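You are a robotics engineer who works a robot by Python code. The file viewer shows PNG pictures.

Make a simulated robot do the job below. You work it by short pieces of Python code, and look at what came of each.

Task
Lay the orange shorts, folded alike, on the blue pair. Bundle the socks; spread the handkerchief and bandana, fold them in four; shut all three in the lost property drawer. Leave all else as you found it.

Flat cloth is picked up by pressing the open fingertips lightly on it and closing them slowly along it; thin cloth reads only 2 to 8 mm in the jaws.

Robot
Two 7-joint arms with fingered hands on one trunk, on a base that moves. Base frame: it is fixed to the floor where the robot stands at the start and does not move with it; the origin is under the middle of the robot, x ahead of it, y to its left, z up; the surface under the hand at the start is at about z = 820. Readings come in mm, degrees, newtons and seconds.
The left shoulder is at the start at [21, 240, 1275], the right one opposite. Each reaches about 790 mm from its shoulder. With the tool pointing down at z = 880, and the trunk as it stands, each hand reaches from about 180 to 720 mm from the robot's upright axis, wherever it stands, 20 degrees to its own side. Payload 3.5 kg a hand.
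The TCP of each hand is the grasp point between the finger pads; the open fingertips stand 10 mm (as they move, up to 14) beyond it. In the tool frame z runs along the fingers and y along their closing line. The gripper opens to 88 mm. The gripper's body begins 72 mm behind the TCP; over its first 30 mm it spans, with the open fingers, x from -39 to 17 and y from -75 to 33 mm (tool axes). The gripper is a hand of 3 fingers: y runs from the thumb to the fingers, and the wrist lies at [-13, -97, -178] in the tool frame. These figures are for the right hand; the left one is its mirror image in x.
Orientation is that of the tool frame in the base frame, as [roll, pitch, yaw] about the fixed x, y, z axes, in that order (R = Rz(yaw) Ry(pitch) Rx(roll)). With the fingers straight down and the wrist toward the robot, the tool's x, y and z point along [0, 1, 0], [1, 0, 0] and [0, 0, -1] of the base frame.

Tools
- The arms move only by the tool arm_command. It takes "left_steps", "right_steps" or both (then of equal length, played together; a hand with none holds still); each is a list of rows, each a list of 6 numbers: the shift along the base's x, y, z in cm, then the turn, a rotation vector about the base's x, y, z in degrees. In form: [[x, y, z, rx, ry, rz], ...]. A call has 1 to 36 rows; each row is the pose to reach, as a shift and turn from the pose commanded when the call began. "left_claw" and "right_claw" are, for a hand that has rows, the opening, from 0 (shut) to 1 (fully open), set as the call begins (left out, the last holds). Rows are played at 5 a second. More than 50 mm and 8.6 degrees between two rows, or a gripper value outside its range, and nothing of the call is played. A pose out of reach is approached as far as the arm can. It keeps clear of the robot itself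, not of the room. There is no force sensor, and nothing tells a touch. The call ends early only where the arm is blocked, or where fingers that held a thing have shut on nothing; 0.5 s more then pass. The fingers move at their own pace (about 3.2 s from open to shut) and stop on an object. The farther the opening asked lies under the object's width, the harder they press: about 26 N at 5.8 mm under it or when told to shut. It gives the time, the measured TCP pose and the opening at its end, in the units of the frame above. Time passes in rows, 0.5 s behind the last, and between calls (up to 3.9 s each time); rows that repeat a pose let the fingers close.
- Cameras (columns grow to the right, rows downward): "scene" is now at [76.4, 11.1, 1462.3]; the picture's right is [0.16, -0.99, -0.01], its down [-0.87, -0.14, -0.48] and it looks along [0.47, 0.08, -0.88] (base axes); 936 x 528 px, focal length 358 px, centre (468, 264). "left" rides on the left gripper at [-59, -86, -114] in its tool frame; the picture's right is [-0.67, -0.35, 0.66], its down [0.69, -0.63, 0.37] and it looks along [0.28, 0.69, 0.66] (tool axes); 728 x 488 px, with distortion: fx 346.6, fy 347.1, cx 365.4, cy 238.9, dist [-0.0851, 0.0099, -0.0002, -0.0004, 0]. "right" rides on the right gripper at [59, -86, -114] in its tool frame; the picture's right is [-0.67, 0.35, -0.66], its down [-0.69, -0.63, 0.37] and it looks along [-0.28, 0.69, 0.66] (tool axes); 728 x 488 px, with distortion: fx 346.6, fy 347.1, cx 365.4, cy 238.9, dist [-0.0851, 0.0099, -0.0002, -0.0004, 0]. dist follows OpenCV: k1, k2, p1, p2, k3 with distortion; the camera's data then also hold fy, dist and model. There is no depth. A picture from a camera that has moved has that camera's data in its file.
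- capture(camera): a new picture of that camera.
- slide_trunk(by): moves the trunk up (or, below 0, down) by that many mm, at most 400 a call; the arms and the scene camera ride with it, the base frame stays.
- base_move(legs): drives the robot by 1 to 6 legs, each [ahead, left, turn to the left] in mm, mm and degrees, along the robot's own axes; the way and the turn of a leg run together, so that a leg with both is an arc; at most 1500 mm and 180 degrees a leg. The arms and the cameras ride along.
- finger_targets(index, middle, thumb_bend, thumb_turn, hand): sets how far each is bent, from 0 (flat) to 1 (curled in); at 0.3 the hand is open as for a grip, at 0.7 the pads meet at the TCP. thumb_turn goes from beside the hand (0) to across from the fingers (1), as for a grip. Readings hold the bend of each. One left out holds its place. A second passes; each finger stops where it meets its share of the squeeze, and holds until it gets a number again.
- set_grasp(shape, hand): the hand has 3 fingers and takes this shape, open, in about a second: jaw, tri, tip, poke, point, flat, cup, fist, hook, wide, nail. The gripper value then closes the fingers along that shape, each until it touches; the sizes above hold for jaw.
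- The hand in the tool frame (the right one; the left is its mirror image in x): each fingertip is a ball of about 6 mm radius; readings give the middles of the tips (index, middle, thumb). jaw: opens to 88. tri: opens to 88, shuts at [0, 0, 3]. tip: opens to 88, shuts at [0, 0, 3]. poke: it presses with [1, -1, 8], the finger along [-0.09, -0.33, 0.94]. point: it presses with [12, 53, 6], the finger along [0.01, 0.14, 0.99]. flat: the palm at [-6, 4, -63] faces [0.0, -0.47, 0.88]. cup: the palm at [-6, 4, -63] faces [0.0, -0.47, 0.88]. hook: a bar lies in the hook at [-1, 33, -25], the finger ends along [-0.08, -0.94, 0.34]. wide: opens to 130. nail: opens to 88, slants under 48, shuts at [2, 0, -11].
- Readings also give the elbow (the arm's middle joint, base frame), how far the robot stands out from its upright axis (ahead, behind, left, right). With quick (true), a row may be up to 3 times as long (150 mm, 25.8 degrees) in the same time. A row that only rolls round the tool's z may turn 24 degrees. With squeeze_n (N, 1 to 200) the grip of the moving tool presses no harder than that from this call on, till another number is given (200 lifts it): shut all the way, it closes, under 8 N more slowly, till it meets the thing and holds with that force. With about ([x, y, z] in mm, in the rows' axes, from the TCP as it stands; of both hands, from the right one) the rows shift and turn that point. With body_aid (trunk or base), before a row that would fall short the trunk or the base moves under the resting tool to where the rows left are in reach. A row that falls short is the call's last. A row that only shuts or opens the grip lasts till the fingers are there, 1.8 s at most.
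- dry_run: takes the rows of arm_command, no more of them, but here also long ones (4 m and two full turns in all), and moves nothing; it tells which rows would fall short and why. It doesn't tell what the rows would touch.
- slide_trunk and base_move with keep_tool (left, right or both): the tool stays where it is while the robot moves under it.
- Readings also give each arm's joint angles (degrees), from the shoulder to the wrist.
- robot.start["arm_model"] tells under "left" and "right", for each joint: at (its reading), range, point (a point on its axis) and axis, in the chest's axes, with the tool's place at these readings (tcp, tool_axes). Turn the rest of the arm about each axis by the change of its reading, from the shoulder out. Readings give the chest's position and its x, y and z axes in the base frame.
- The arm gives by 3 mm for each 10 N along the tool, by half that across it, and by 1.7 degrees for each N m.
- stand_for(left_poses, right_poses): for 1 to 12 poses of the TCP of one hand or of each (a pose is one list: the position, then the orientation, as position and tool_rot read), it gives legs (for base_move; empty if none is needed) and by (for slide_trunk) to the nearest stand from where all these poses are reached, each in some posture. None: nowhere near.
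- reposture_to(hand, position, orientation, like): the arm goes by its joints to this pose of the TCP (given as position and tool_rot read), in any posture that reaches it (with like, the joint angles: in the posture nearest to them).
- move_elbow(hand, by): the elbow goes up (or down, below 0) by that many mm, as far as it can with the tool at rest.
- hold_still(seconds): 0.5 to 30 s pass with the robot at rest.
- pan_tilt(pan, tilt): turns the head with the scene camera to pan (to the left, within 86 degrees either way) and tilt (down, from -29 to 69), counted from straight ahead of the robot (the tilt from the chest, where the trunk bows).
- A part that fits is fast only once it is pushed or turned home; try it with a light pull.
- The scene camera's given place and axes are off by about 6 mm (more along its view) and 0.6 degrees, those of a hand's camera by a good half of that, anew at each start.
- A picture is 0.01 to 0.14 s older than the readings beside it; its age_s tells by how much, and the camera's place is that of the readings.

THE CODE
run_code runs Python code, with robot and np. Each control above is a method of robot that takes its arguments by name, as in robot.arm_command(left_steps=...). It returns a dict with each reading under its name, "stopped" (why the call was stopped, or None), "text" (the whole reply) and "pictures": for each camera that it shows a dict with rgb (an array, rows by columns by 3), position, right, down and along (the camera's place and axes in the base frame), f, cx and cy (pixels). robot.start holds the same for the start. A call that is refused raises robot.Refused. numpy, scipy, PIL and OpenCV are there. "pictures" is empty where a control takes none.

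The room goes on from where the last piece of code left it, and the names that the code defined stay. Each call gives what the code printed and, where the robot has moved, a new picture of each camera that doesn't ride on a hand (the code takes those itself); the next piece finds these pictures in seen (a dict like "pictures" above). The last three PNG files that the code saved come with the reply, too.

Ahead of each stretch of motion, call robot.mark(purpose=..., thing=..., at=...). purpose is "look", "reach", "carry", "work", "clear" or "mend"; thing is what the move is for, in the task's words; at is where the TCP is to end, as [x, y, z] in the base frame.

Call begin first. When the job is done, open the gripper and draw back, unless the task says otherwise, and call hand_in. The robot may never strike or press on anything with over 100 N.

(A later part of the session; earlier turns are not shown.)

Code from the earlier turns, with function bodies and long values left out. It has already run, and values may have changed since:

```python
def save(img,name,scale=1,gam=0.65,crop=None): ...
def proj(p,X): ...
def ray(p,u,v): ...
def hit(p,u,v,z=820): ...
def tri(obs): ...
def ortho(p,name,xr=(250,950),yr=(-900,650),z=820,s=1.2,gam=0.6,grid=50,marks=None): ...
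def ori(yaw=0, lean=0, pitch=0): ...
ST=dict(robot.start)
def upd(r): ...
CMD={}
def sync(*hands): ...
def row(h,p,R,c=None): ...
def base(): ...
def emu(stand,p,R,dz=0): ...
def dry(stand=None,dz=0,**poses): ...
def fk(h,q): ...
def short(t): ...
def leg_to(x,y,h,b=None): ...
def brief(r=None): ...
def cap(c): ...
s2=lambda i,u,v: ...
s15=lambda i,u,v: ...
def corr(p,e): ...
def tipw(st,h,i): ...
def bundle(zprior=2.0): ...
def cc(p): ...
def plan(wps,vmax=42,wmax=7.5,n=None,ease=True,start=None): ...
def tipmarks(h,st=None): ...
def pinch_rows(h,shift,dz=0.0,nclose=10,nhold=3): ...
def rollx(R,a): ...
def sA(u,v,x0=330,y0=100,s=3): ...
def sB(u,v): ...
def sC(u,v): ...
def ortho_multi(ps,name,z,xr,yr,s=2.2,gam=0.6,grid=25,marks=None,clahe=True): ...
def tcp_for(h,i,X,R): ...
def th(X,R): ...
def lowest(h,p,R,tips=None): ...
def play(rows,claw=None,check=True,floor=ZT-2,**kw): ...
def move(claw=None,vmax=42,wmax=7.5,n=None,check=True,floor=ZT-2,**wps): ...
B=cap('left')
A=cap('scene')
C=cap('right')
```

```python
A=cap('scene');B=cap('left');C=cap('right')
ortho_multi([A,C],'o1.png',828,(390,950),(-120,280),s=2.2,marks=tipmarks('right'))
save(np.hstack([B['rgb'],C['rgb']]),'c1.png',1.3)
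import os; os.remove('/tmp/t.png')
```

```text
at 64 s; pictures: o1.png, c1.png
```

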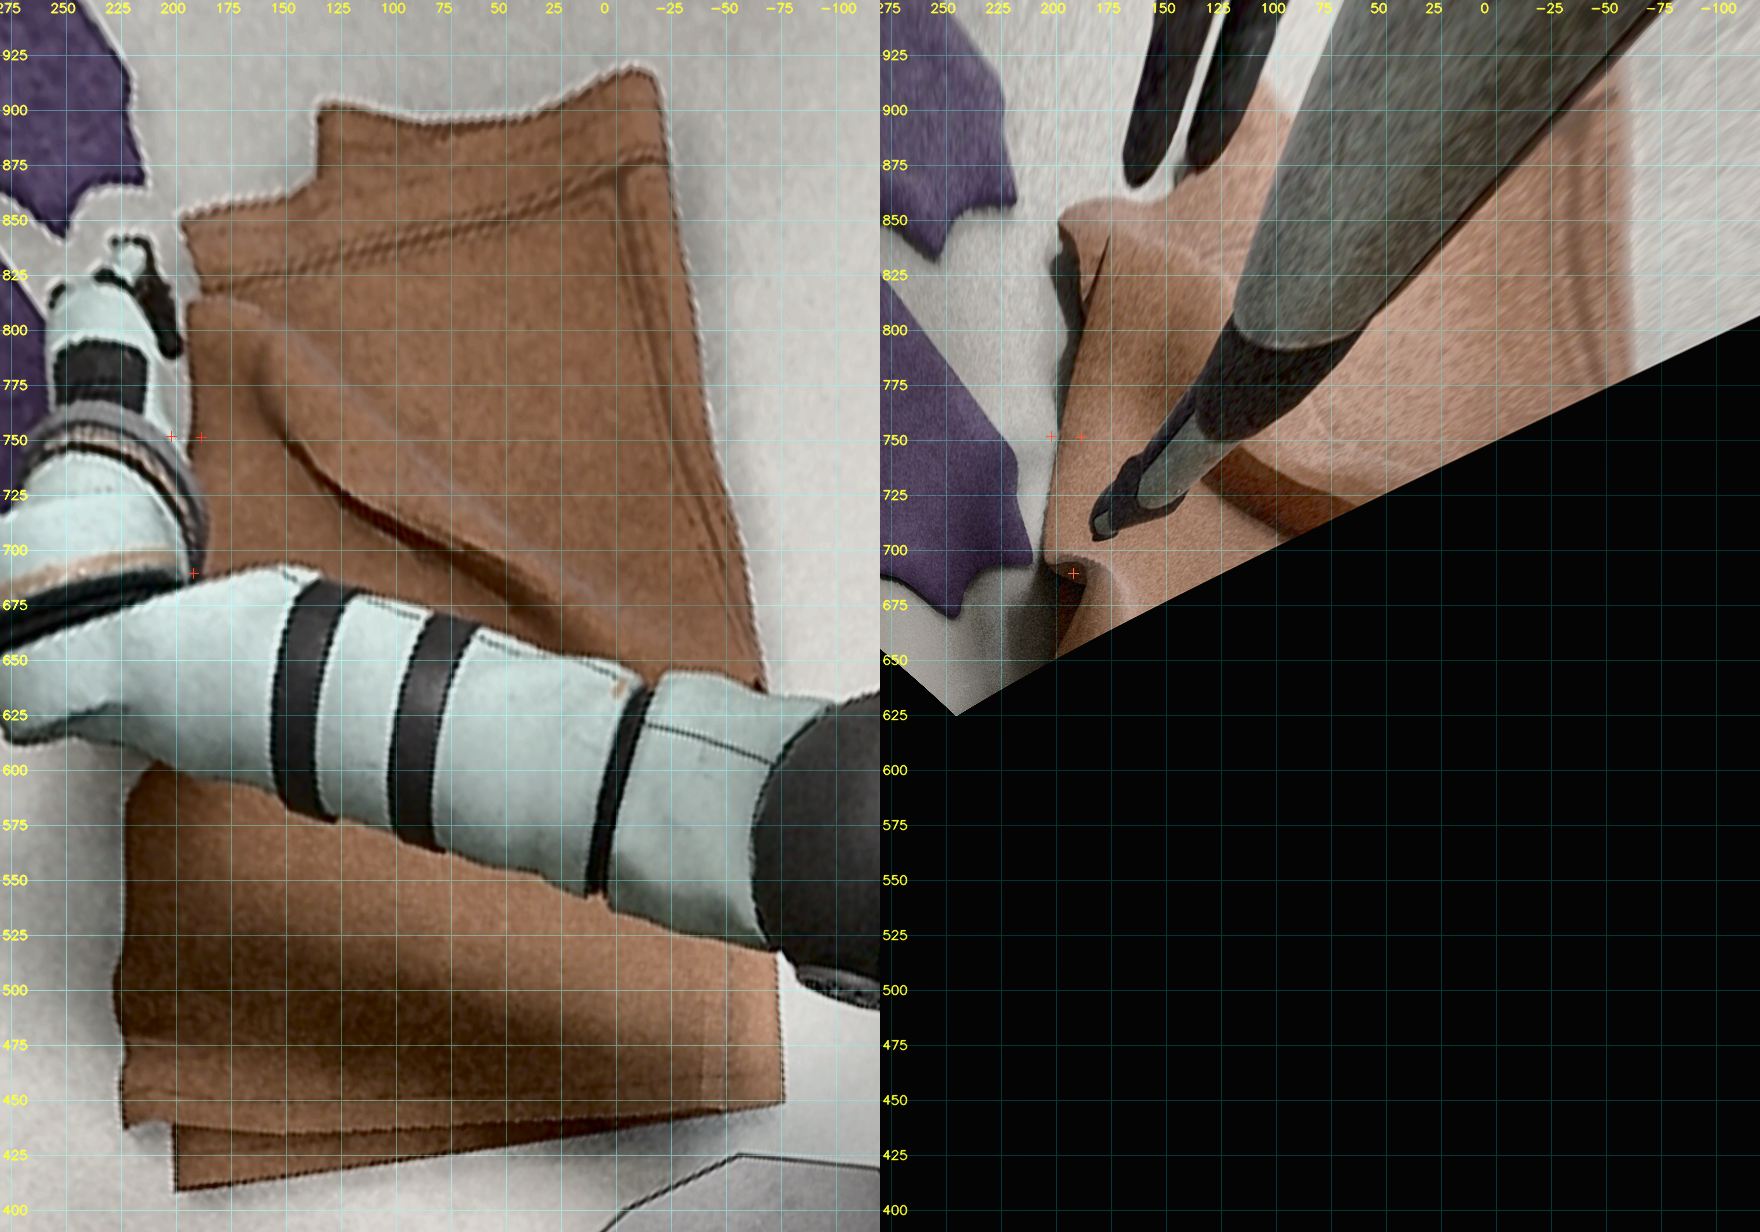

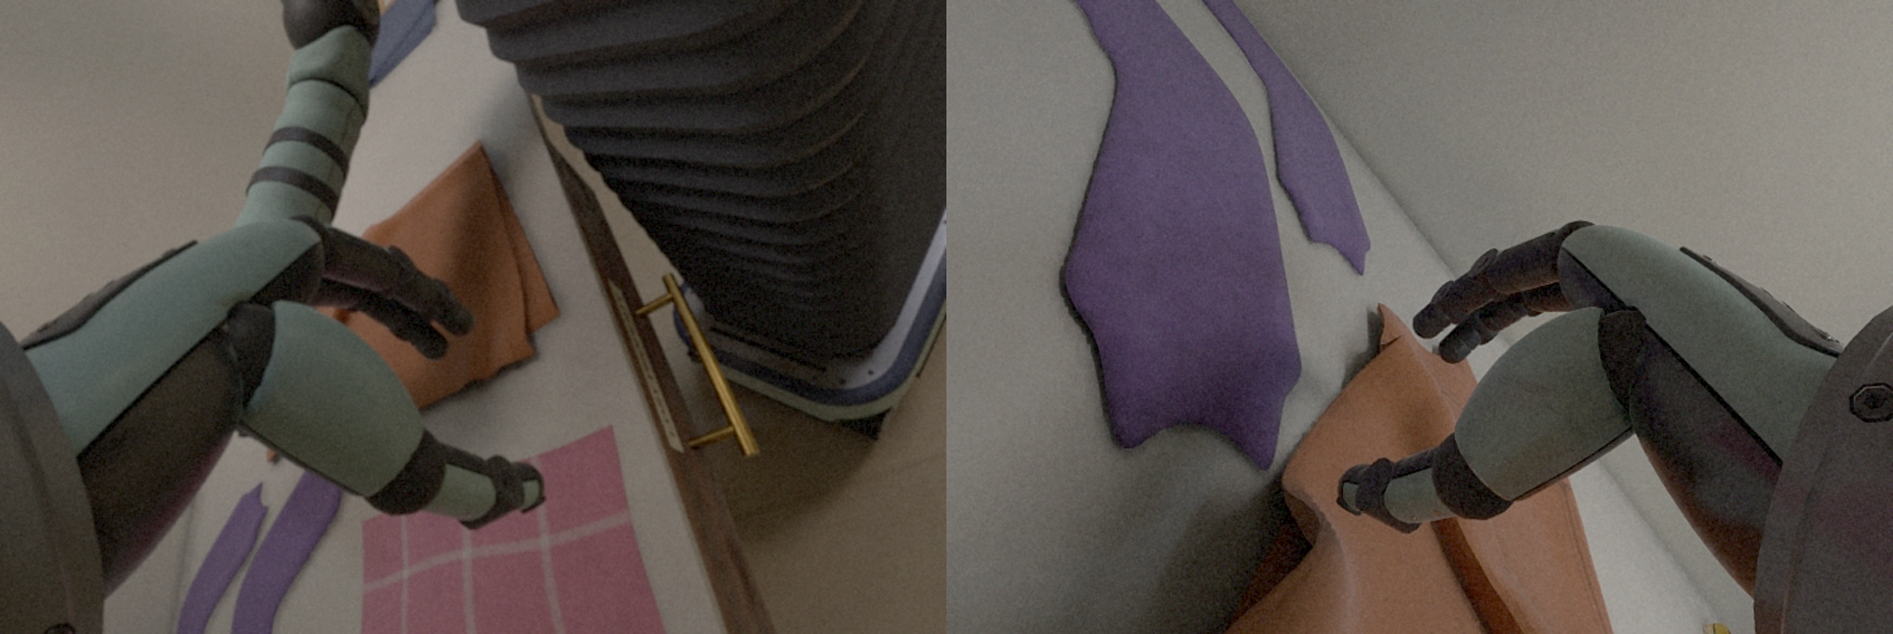

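```python
print(dry(right=[((842,174,880),ori(18)),((842,174,831),ori(18)),((885,50,940),ori(12)),((880,120,845),ori(10))]))
robot.mark(purpose="mend",thing="orange shorts, top waist corner",at=[842,174,831])
move(right=[((770,190,905),ori(10,2,14)),((842,174,876),ori(18))],claw={'right':0.48})
A=cap('scene');C=cap('right')
ortho_multi([A,C],'o1.png',828,(720,950),(20,260),s=3.6,marks=tipmarks('right')); os.remove('/tmp/t.png')
save(C['rgb'],'r.png',1.5)
```

```text
every row is in reach
t 65.1 stopped: None base [179.0, -52.3, 41.6] chest [166.9, -60.8, 1275.3] pitch 1.9 travel [-350.0, 104.0]
  left [372.5, 330.8, 989.5] [179.7, -0.1, 18.2] err [ 2.5  0.8 -0.5] open 55.3 tips [[-4.8, 33.1, 3.9], [8.6, 32.6, 3.1], [1.1, -34.2, 2.5]] elbow [67.0, 420.0, 1143.0]
  right [843.0, 174.0, 874.9] [-179.9, 0.0, 108.0] err [ 1.   0.  -1.1] open 42.1 tips [[5.0, 26.8, 2.9], [-8.7, 27.0, 3.9], [-0.3, -28.7, 1.9]] elbow [571.0, -88.0, 1093.0]
at 65 s; pictures: scene, o1.png, r.png
```

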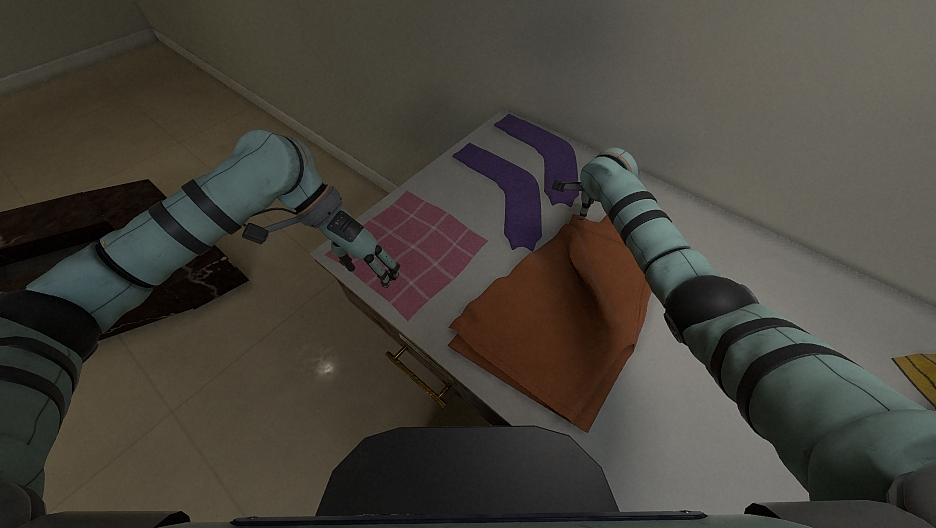

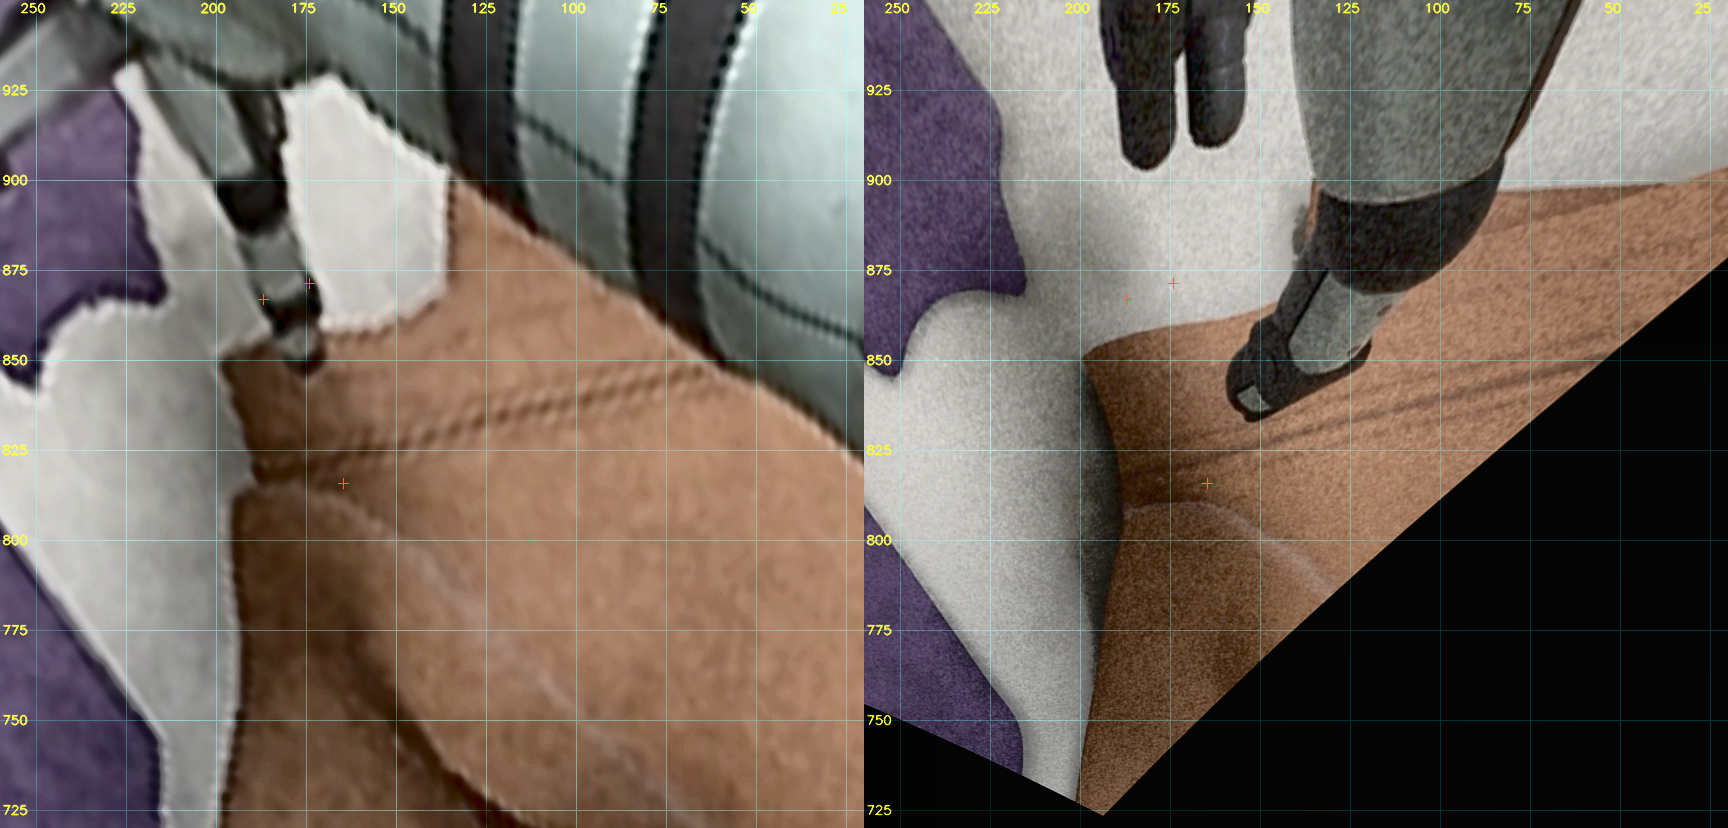

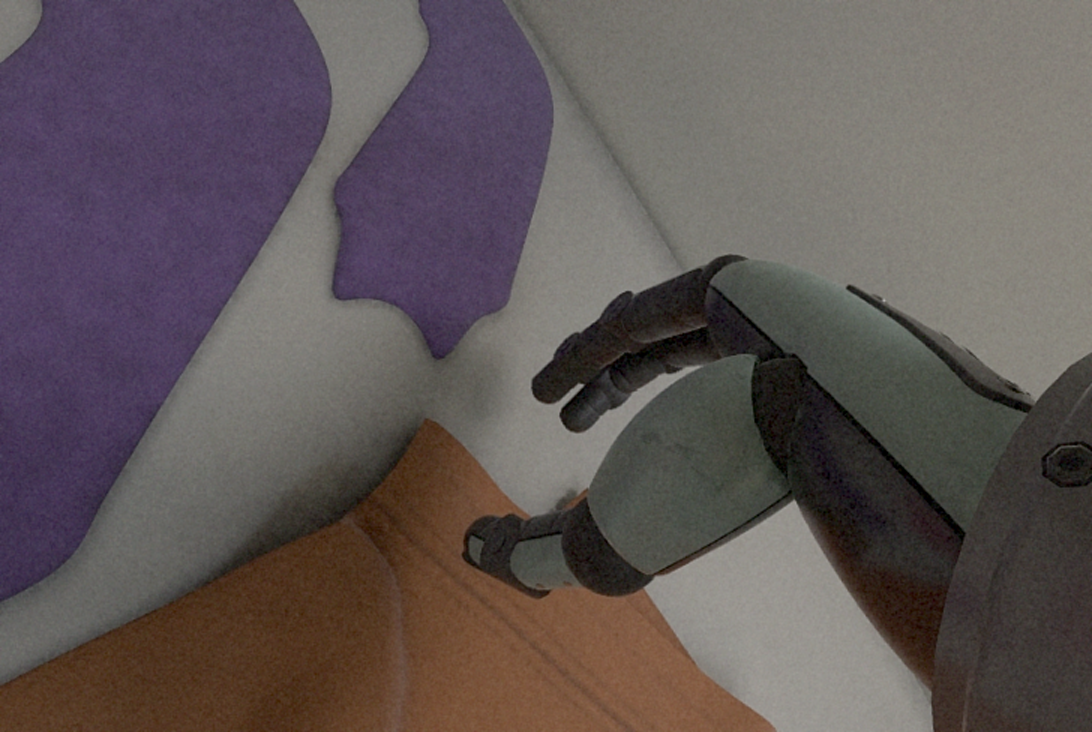

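```python
rows=plan({'right':[((842,175,830),ori(18))]},n=4)
play(rows)
play({'right':pinch_rows('right',+8,-0.7,nclose=8,nhold=3)},claw={'right':0})
C=cap('right'); save(C['rgb'],'r.png',1.5)
```

```text
t 66.2 stopped: None base [179.1, -52.3, 41.6] chest [166.6, -60.7, 1275.5] pitch 1.8 travel [-350.0, 104.0]
  left [372.4, 330.9, 989.6] [179.7, -0.1, 18.2] err [ 2.4  0.9 -0.4] open 55.3 tips [[-4.8, 33.1, 3.9], [8.6, 32.6, 3.1], [1.1, -34.2, 2.5]] elbow [67.0, 420.0, 1143.0]
  right [843.6, 176.2, 831.3] [180.0, 0.0, 108.0] err [1.6 1.2 1.3] open 43.0 tips [[5.0, 26.8, 2.9], [-8.7, 27.0, 3.9], [0.0, -28.9, 1.7]] elbow [568.0, -64.0, 1107.0]
t 69.1 stopped: None base [179.0, -52.2, 41.6] chest [166.5, -60.7, 1275.4] pitch 1.8 travel [-350.0, 104.0]
  left [372.3, 330.9, 989.6] [179.6, -0.1, 18.2] err [ 2.3  0.9 -0.4] open 55.3 tips [[-4.8, 33.1, 3.9], [8.6, 32.6, 3.1], [1.1, -34.2, 2.5]] elbow [67.0, 420.0, 1143.0]
  right [850.4, 179.4, 830.4] [-179.9, 0.1, 108.0] err [0.8 1.9 1.1] open 2.0 tips [[4.6, -4.9, -0.1], [-8.7, -5.1, 0.8], [-1.0, -17.6, 1.5]] elbow [570.0, -43.0, 1128.0]
at 69 s; pictures: scene, r.png
```

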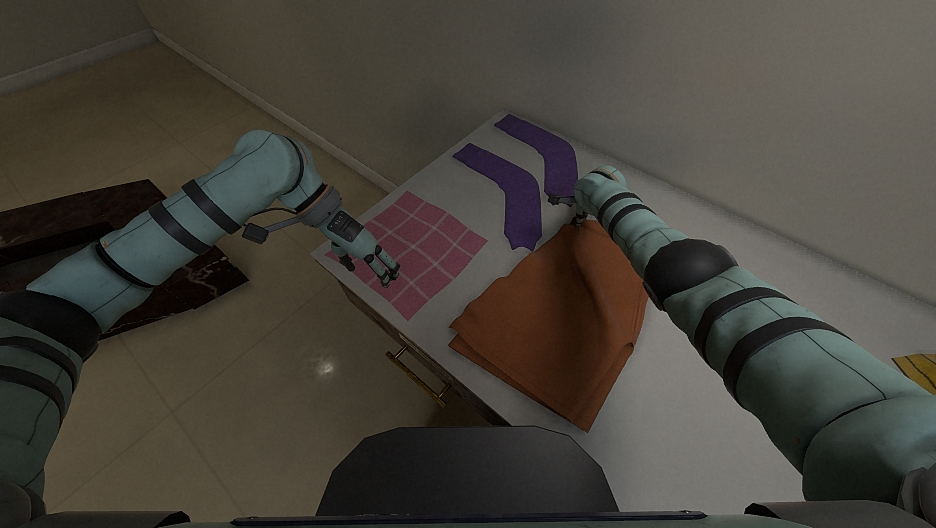

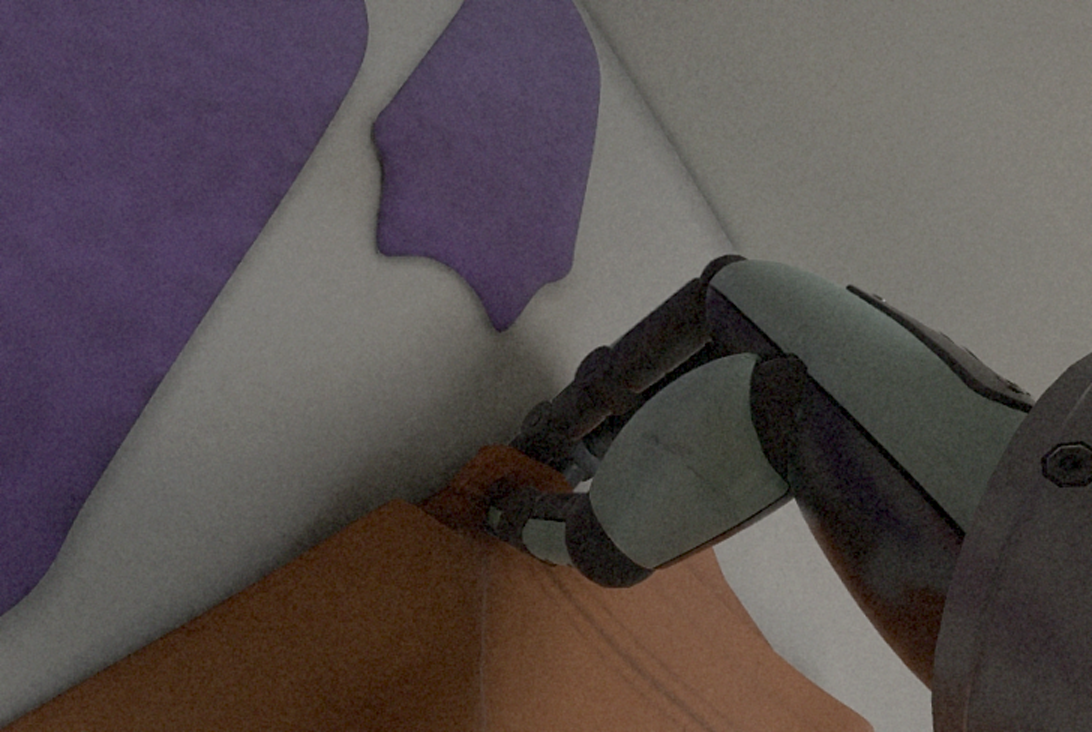

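```python
move(right=[((853,150,872),ori(16)),((866,62,918),ori(12))],vmax=26)
A=cap('scene');C=cap('right')
save(C['rgb'],'r.png',1.5); save(A['rgb'],'s.png',3,crop=(400,120,760,450))
```

```text
t 71.1 stopped: None base [179.0, -52.2, 41.6] chest [167.3, -61.3, 1275.3] pitch 1.9 travel [-350.0, 104.0]
  left [372.9, 330.5, 989.6] [179.7, 0.0, 18.2] err [ 2.9  0.5 -0.4] open 55.3 tips [[-4.8, 33.1, 3.9], [8.6, 32.6, 3.1], [1.1, -34.2, 2.5]] elbow [67.0, 420.0, 1143.0]
  right [866.4, 62.1, 917.1] [179.9, -0.1, 101.9] err [ 0.4  0.1 -0.9] open 0.0 tips [[5.3, -5.5, 0.1], [-9.4, -6.0, 2.3], [-0.7, -17.0, 1.8]] elbow [573.0, -176.0, 1063.0]
at 71 s; pictures: scene, r.png, s.png
```

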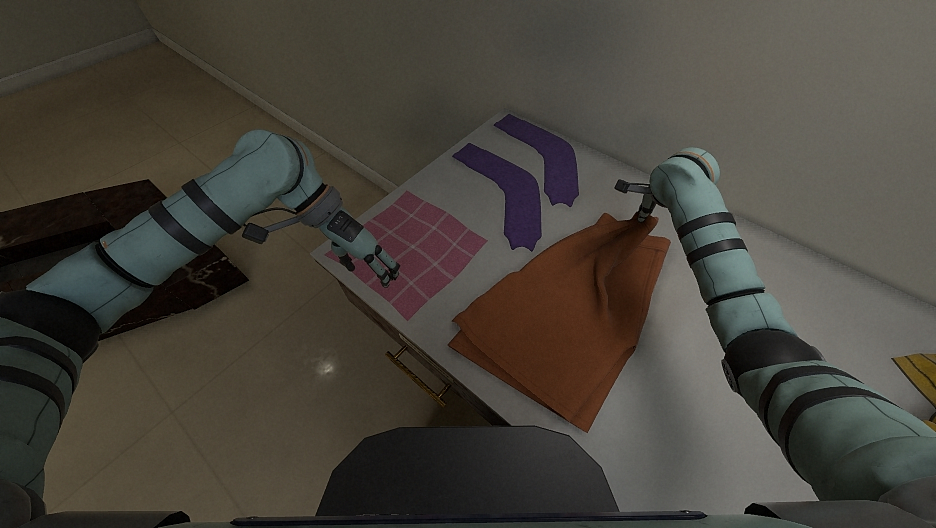

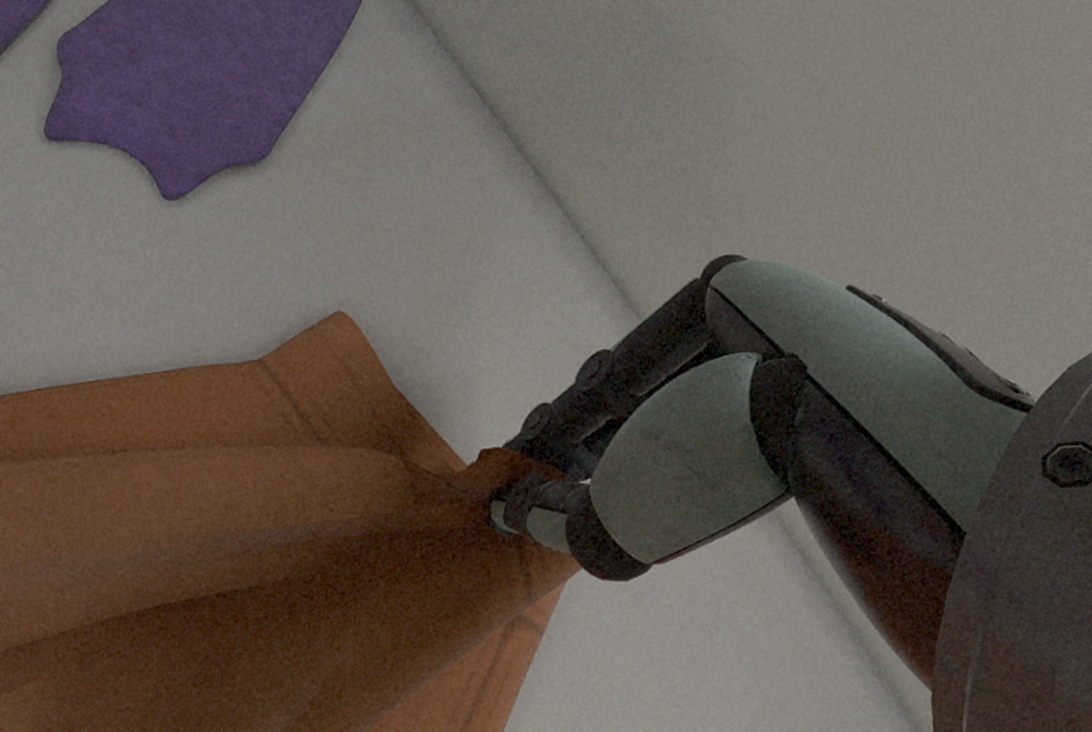

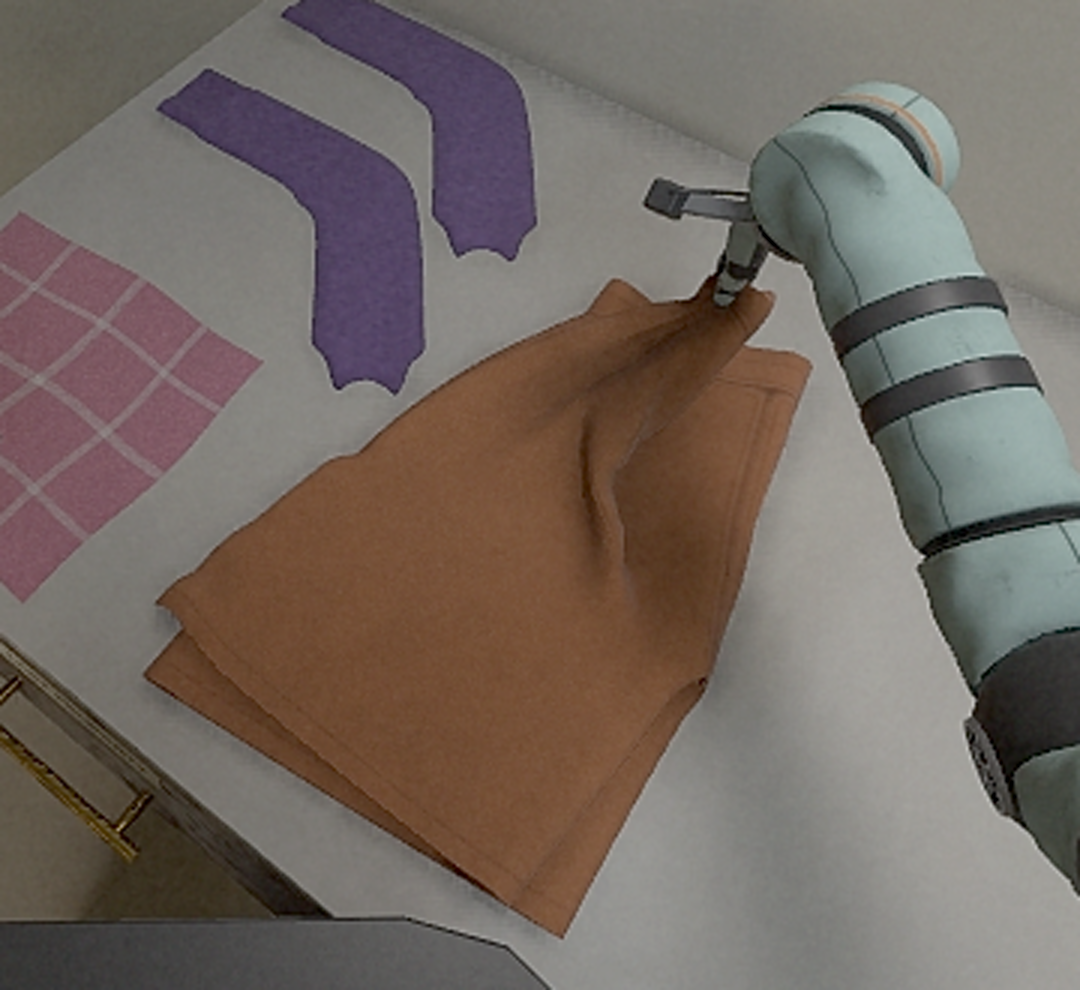

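```python
print(hit(cc(A),400+157/3,120+600/3,826),hit(cc(A),400+146/3,120+675/3,822),hit(cc(A),400+183/3,120+633/3,824))
sync('left')
apex={'left':[((500,215,900),ori(0)),((520,60,1010),ori(-3)),((525,-62,1085),ori(-8))],'right':[CMD['right'],((885,15,950),ori(10)),((894,-42,982),ori(8))]}
print(dry(**apex))
robot.mark(purpose="mend",thing="orange shorts, top hem corner",at=[490,216,831])
move(left=[((450,260,930),ori(-25)),((492,216,872),ori(0))],claw={'left':0.48})
A=cap('scene');B=cap('left')
ortho_multi([A,B],'o1.png',825,(390,620),(80,300),s=3.8,marks=tipmarks('left')); os.remove('/tmp/t.png')
save(B['rgb'],'l.png',1.5)
```

```text
[454.03418026 228.0522041  826.        ] [412.28813502 199.6107478  822.        ] [448.45413831 200.27542776 824.        ]
every row is in reach
t 73.7 stopped: None base [179.0, -52.2, 41.6] chest [168.0, -62.1, 1275.4] pitch 1.9 travel [-350.0, 104.0]
  left [492.5, 215.5, 872.2] [-179.8, 0.1, 90.2] err [ 0.5 -0.5  0.2] open 41.9 tips [[-4.9, 27.4, 2.5], [9.8, 27.2, 3.7], [-0.1, -28.3, 2.8]] elbow [117.0, 296.0, 1023.0]
  right [866.8, 61.5, 916.3] [180.0, -0.1, 101.9] err [ 0.8 -0.5 -1.7] open 0.0 tips [[5.3, -5.5, 0.1], [-9.4, -6.0, 2.3], [-0.3, -15.8, 1.4]] elbow [573.0, -176.0, 1063.0]
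at 74 s; pictures: scene, o1.png, l.png
```

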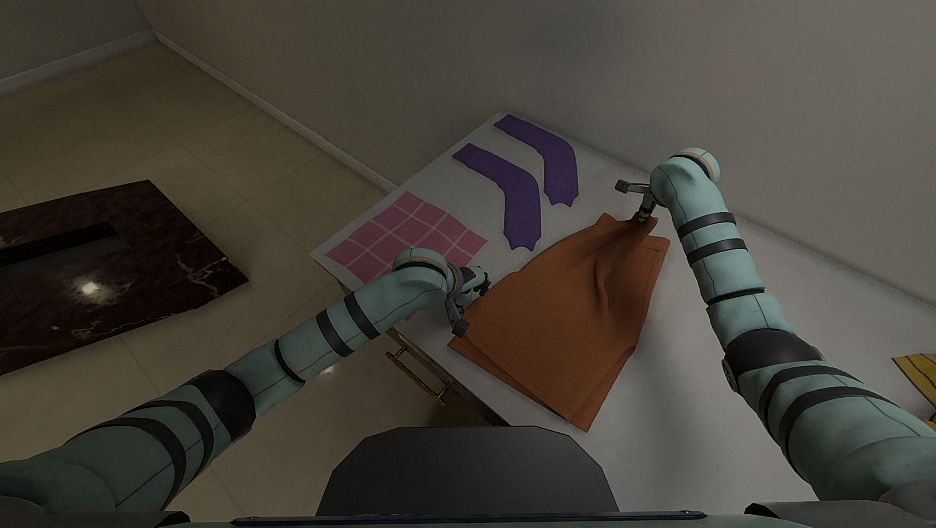

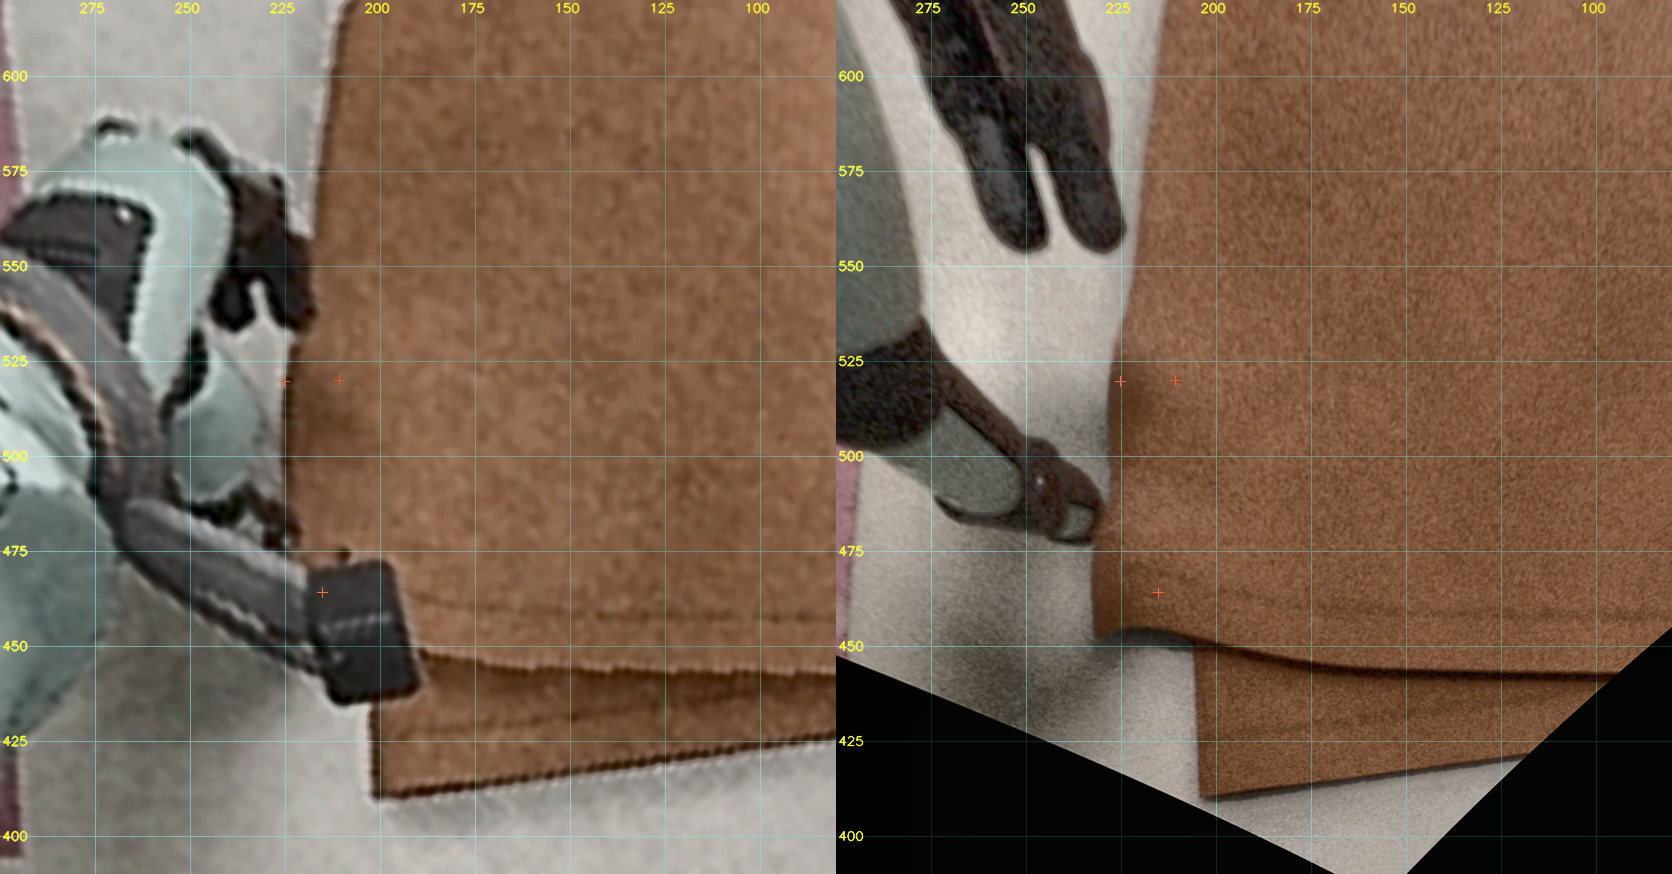

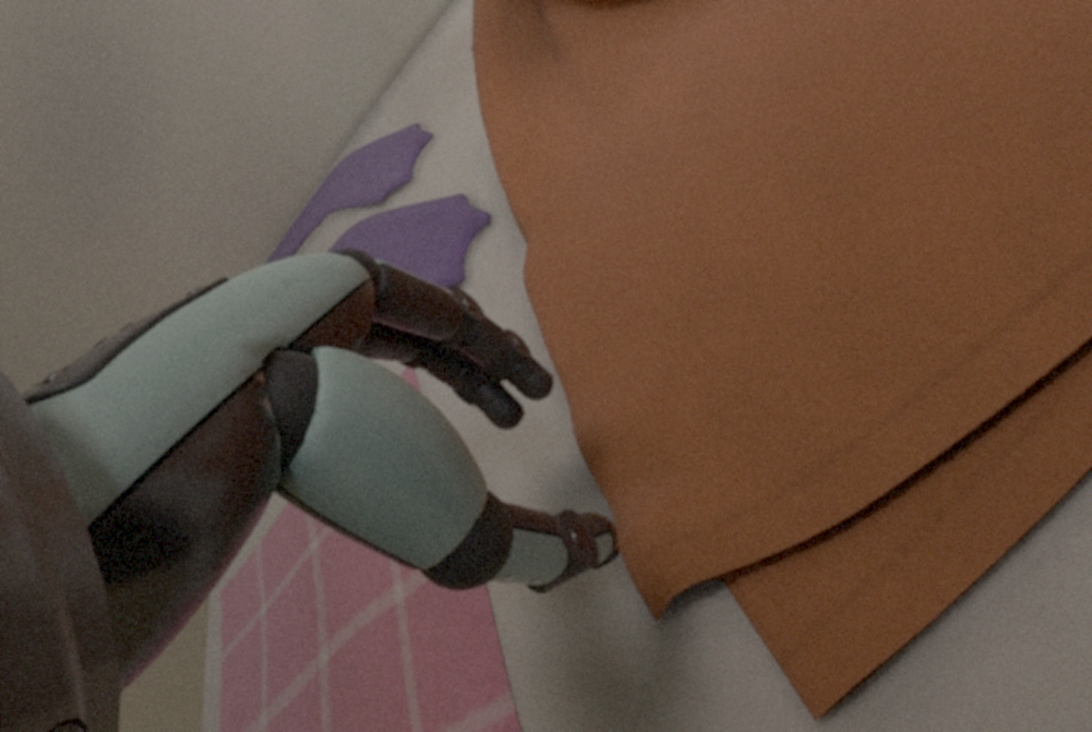

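```python
B=cap('left'); brief()
assert np.linalg.norm(np.array(ST['left_position'])-CMD['left'][0])<3
robot.mark(purpose="mend",thing="orange shorts, top hem corner",at=[487,217,830])
move(left=[((468,217,850),ori(0)),((466,217,829.5),ori(0))],n=5)
play({'left':pinch_rows('left',+21,-0.5,nclose=8,nhold=3)},claw={'left':0})
B=cap('left'); save(B['rgb'],'l.png',1.5)
```

```text
t 73.7 stopped: None base [179.0, -52.2, 41.6] chest [168.0, -62.1, 1275.4] pitch 1.9 travel [-350.0, 104.0]
  left [492.5, 215.5, 872.2] [-179.8, 0.1, 90.2] err [ 0.5 -0.5  0.2] open 41.9 tips [[-4.9, 27.4, 2.5], [9.8, 27.2, 3.7], [-0.1, -28.3, 2.8]] elbow [117.0, 296.0, 1023.0]
  right [866.8, 61.5, 916.3] [180.0, -0.1, 101.9] err [ 0.8 -0.5 -1.7] open 0.0 tips [[5.3, -5.5, 0.1], [-9.4, -6.0, 2.3], [-0.3, -15.8, 1.4]] elbow [573.0, -176.0, 1063.0]
t 74.9 stopped: None base [179.1, -52.2, 41.6] chest [167.8, -62.0, 1275.5] pitch 1.8 travel [-350.0, 104.0]
  left [467.0, 216.2, 831.5] [180.0, 0.1, 90.0] err [ 1.  -0.8  2. ] open 41.6 tips [[-4.9, 27.4, 2.5], [9.8, 27.2, 3.7], [-0.1, -28.3, 2.8]] elbow [88.0, 291.0, 1014.0]
  right [866.7, 61.6, 916.4] [180.0, -0.1, 101.9] err [ 0.7 -0.4 -1.6] open 0.0 tips [[5.3, -5.5, 0.1], [-9.4, -6.0, 2.3], [-0.3, -15.8, 1.4]] elbow [573.0, -176.0, 1063.0]
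t 77.7 stopped: None base [179.0, -52.3, 41.6] chest [167.6, -62.6, 1275.4] pitch 1.8 travel [-350.0, 104.0]
  left [487.3, 215.8, 831.5] [179.9, 0.1, 90.0] err [ 0.3 -1.2  2.5] open 0.0 tips [[-6.1, 4.2, 3.8], [9.2, 2.4, 3.4], [-0.2, -7.9, 2.5]] elbow [108.0, 289.0, 1017.0]
  right [866.6, 61.2, 916.5] [180.0, -0.1, 101.9] err [ 0.6 -0.8 -1.5] open 0.0 tips [[5.3, -5.5, 0.1], [-9.4, -6.0, 2.3], [-0.3, -15.8, 1.4]] elbow [573.0, -176.0, 1063.0]
at 78 s; pictures: scene, l.png
```

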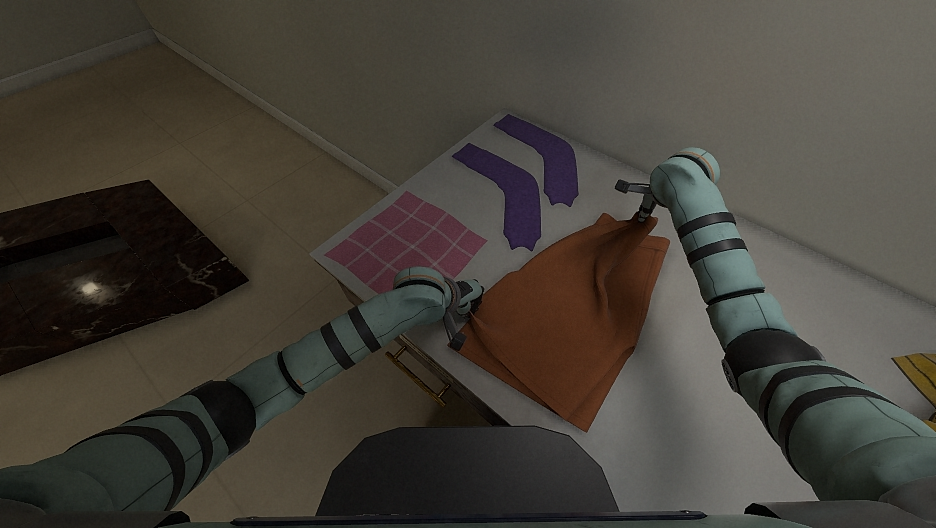

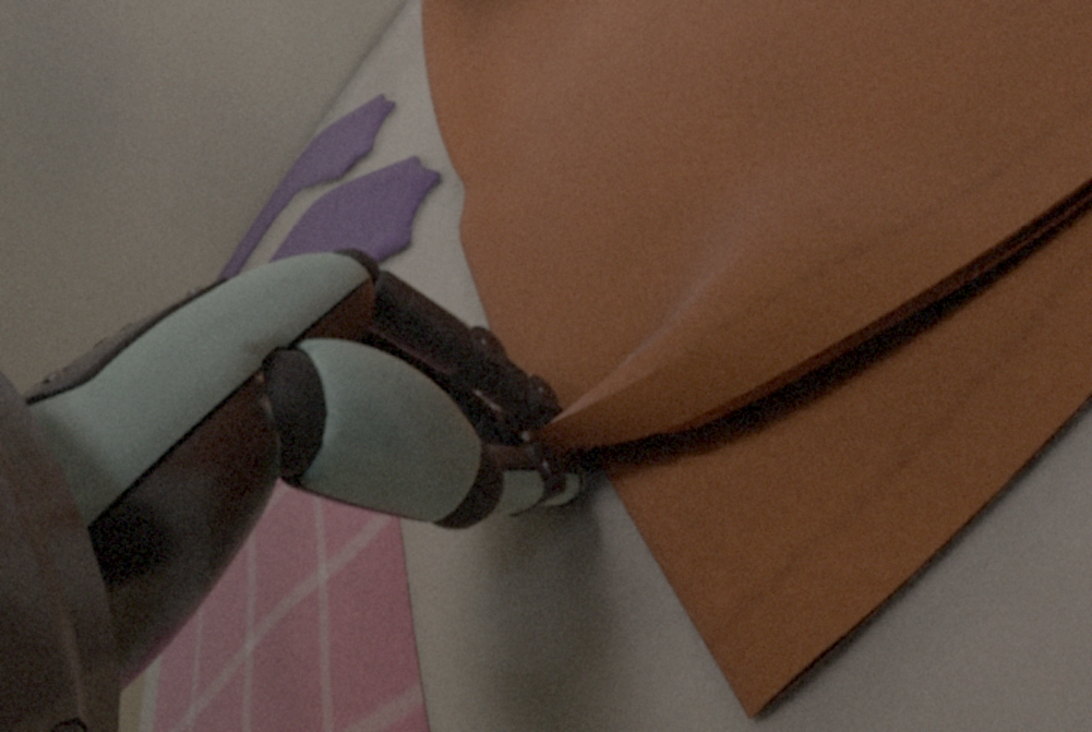

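```python
robot.mark(purpose="mend",thing="orange shorts, lay the right half again",at=[451,190,845])
move(left=[((480,155,922),ori(0)),((484,25,1028),ori(-3)),((490,-80,1082),ori(-6))],right=[((872,55,921),ori(12)),((886,0,958),ori(10)),((896,-43,980),ori(8))],vmax=32)
A=cap('scene');B=cap('left'); C=cap('right')
save(A['rgb'],'s.png',3,crop=(380,120,800,470))
save(np.hstack([B['rgb'],C['rgb']]),'c1.png',1.3)
```

```text
t 81.8 stopped: None base [179.0, -52.3, 41.6] chest [169.2, -63.4, 1275.1] pitch 1.9 travel [-350.0, 104.0]
  left [486.3, -80.5, 1082.7] [180.0, -0.1, 84.1] err [-3.7 -0.5  0.7] open 0.0 tips [[-6.1, 4.7, 3.9], [9.2, 2.4, 3.4], [1.1, -6.9, 2.8]] elbow [332.0, 214.0, 1187.0]
  right [896.8, -44.3, 978.0] [-179.9, 0.2, 98.0] err [ 0.8 -1.3 -2. ] open 0.0 tips [[5.3, -5.5, 0.1], [-9.4, -6.0, 2.3], [-0.3, -15.8, 1.4]] elbow [582.0, -236.0, 1072.0]
at 83 s; pictures: scene, s.png, c1.png
```

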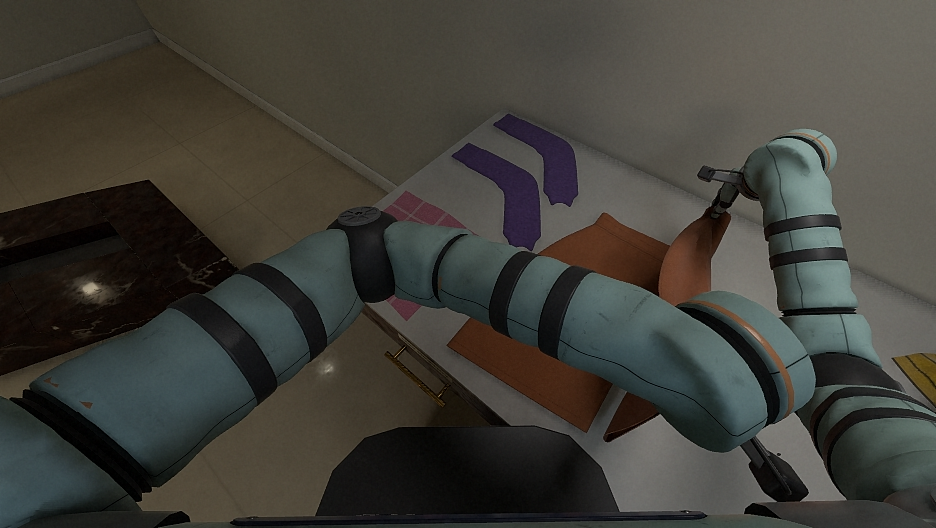

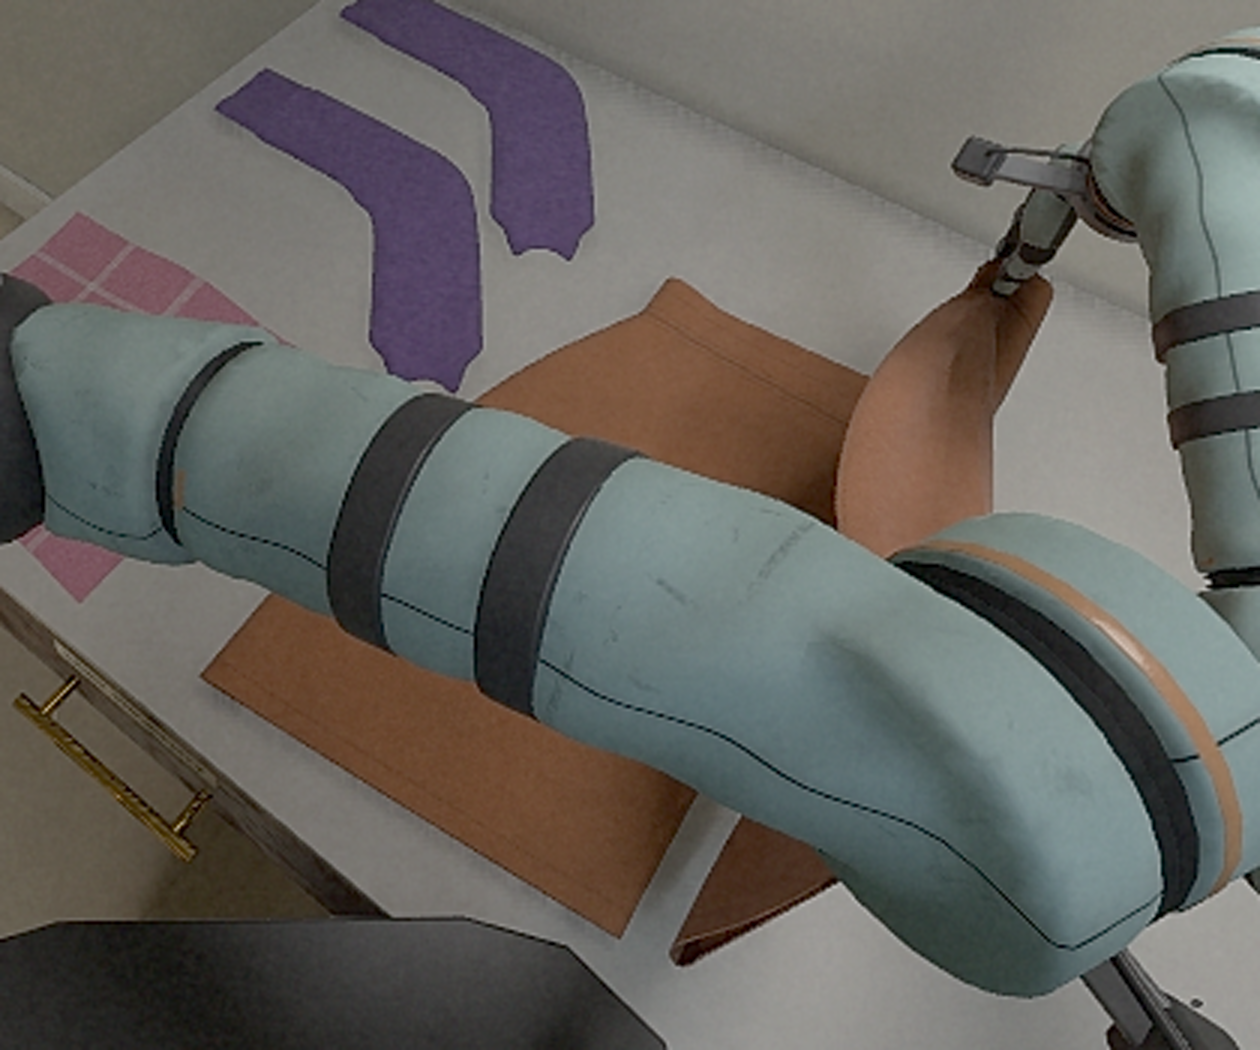

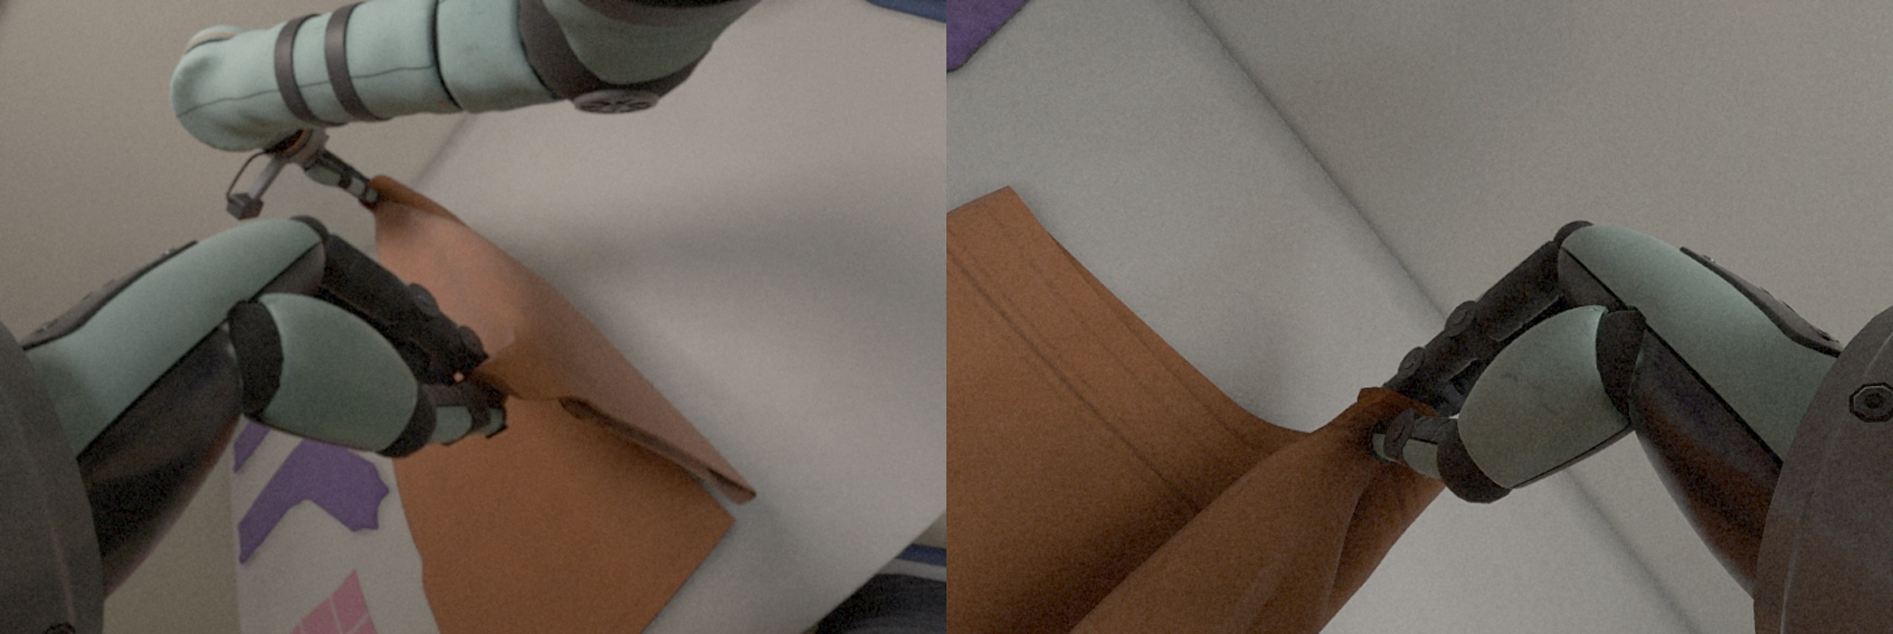

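```python
move(left=[((477,15,1022),ori(-2)),((462,109,932),ori(3)),((450,186,842),ori(6))],right=[((888,9,944),ori(9)),((880,64,890),ori(9)),((874,107,846),ori(9))],vmax=28)
A=cap('scene');B=cap('left'); C=cap('right')
save(A['rgb'],'s.png',3,crop=(380,120,800,470))
save(np.hstack([B['rgb'],C['rgb']]),'c1.png',1.3)
```

```text
t 85.7 stopped: None base [179.0, -52.3, 41.6] chest [168.0, -62.2, 1275.6] pitch 1.8 travel [-350.0, 104.0]
  left [445.6, 185.8, 842.9] [-179.8, 0.0, 95.7] err [-4.4 -0.2  0.9] open 0.0 tips [[-5.8, 3.3, 3.6], [9.9, 4.2, 4.2], [1.1, -6.9, 2.8]] elbow [155.0, 381.0, 1116.0]
  right [874.1, 106.5, 844.7] [180.0, -0.1, 99.0] err [ 0.1 -0.5 -1.3] open 0.0 tips [[5.3, -5.5, 0.1], [-9.4, -6.0, 2.3], [-0.3, -15.8, 1.4]] elbow [575.0, -117.0, 1082.0]
at 86 s; pictures: scene, s.png, c1.png
```

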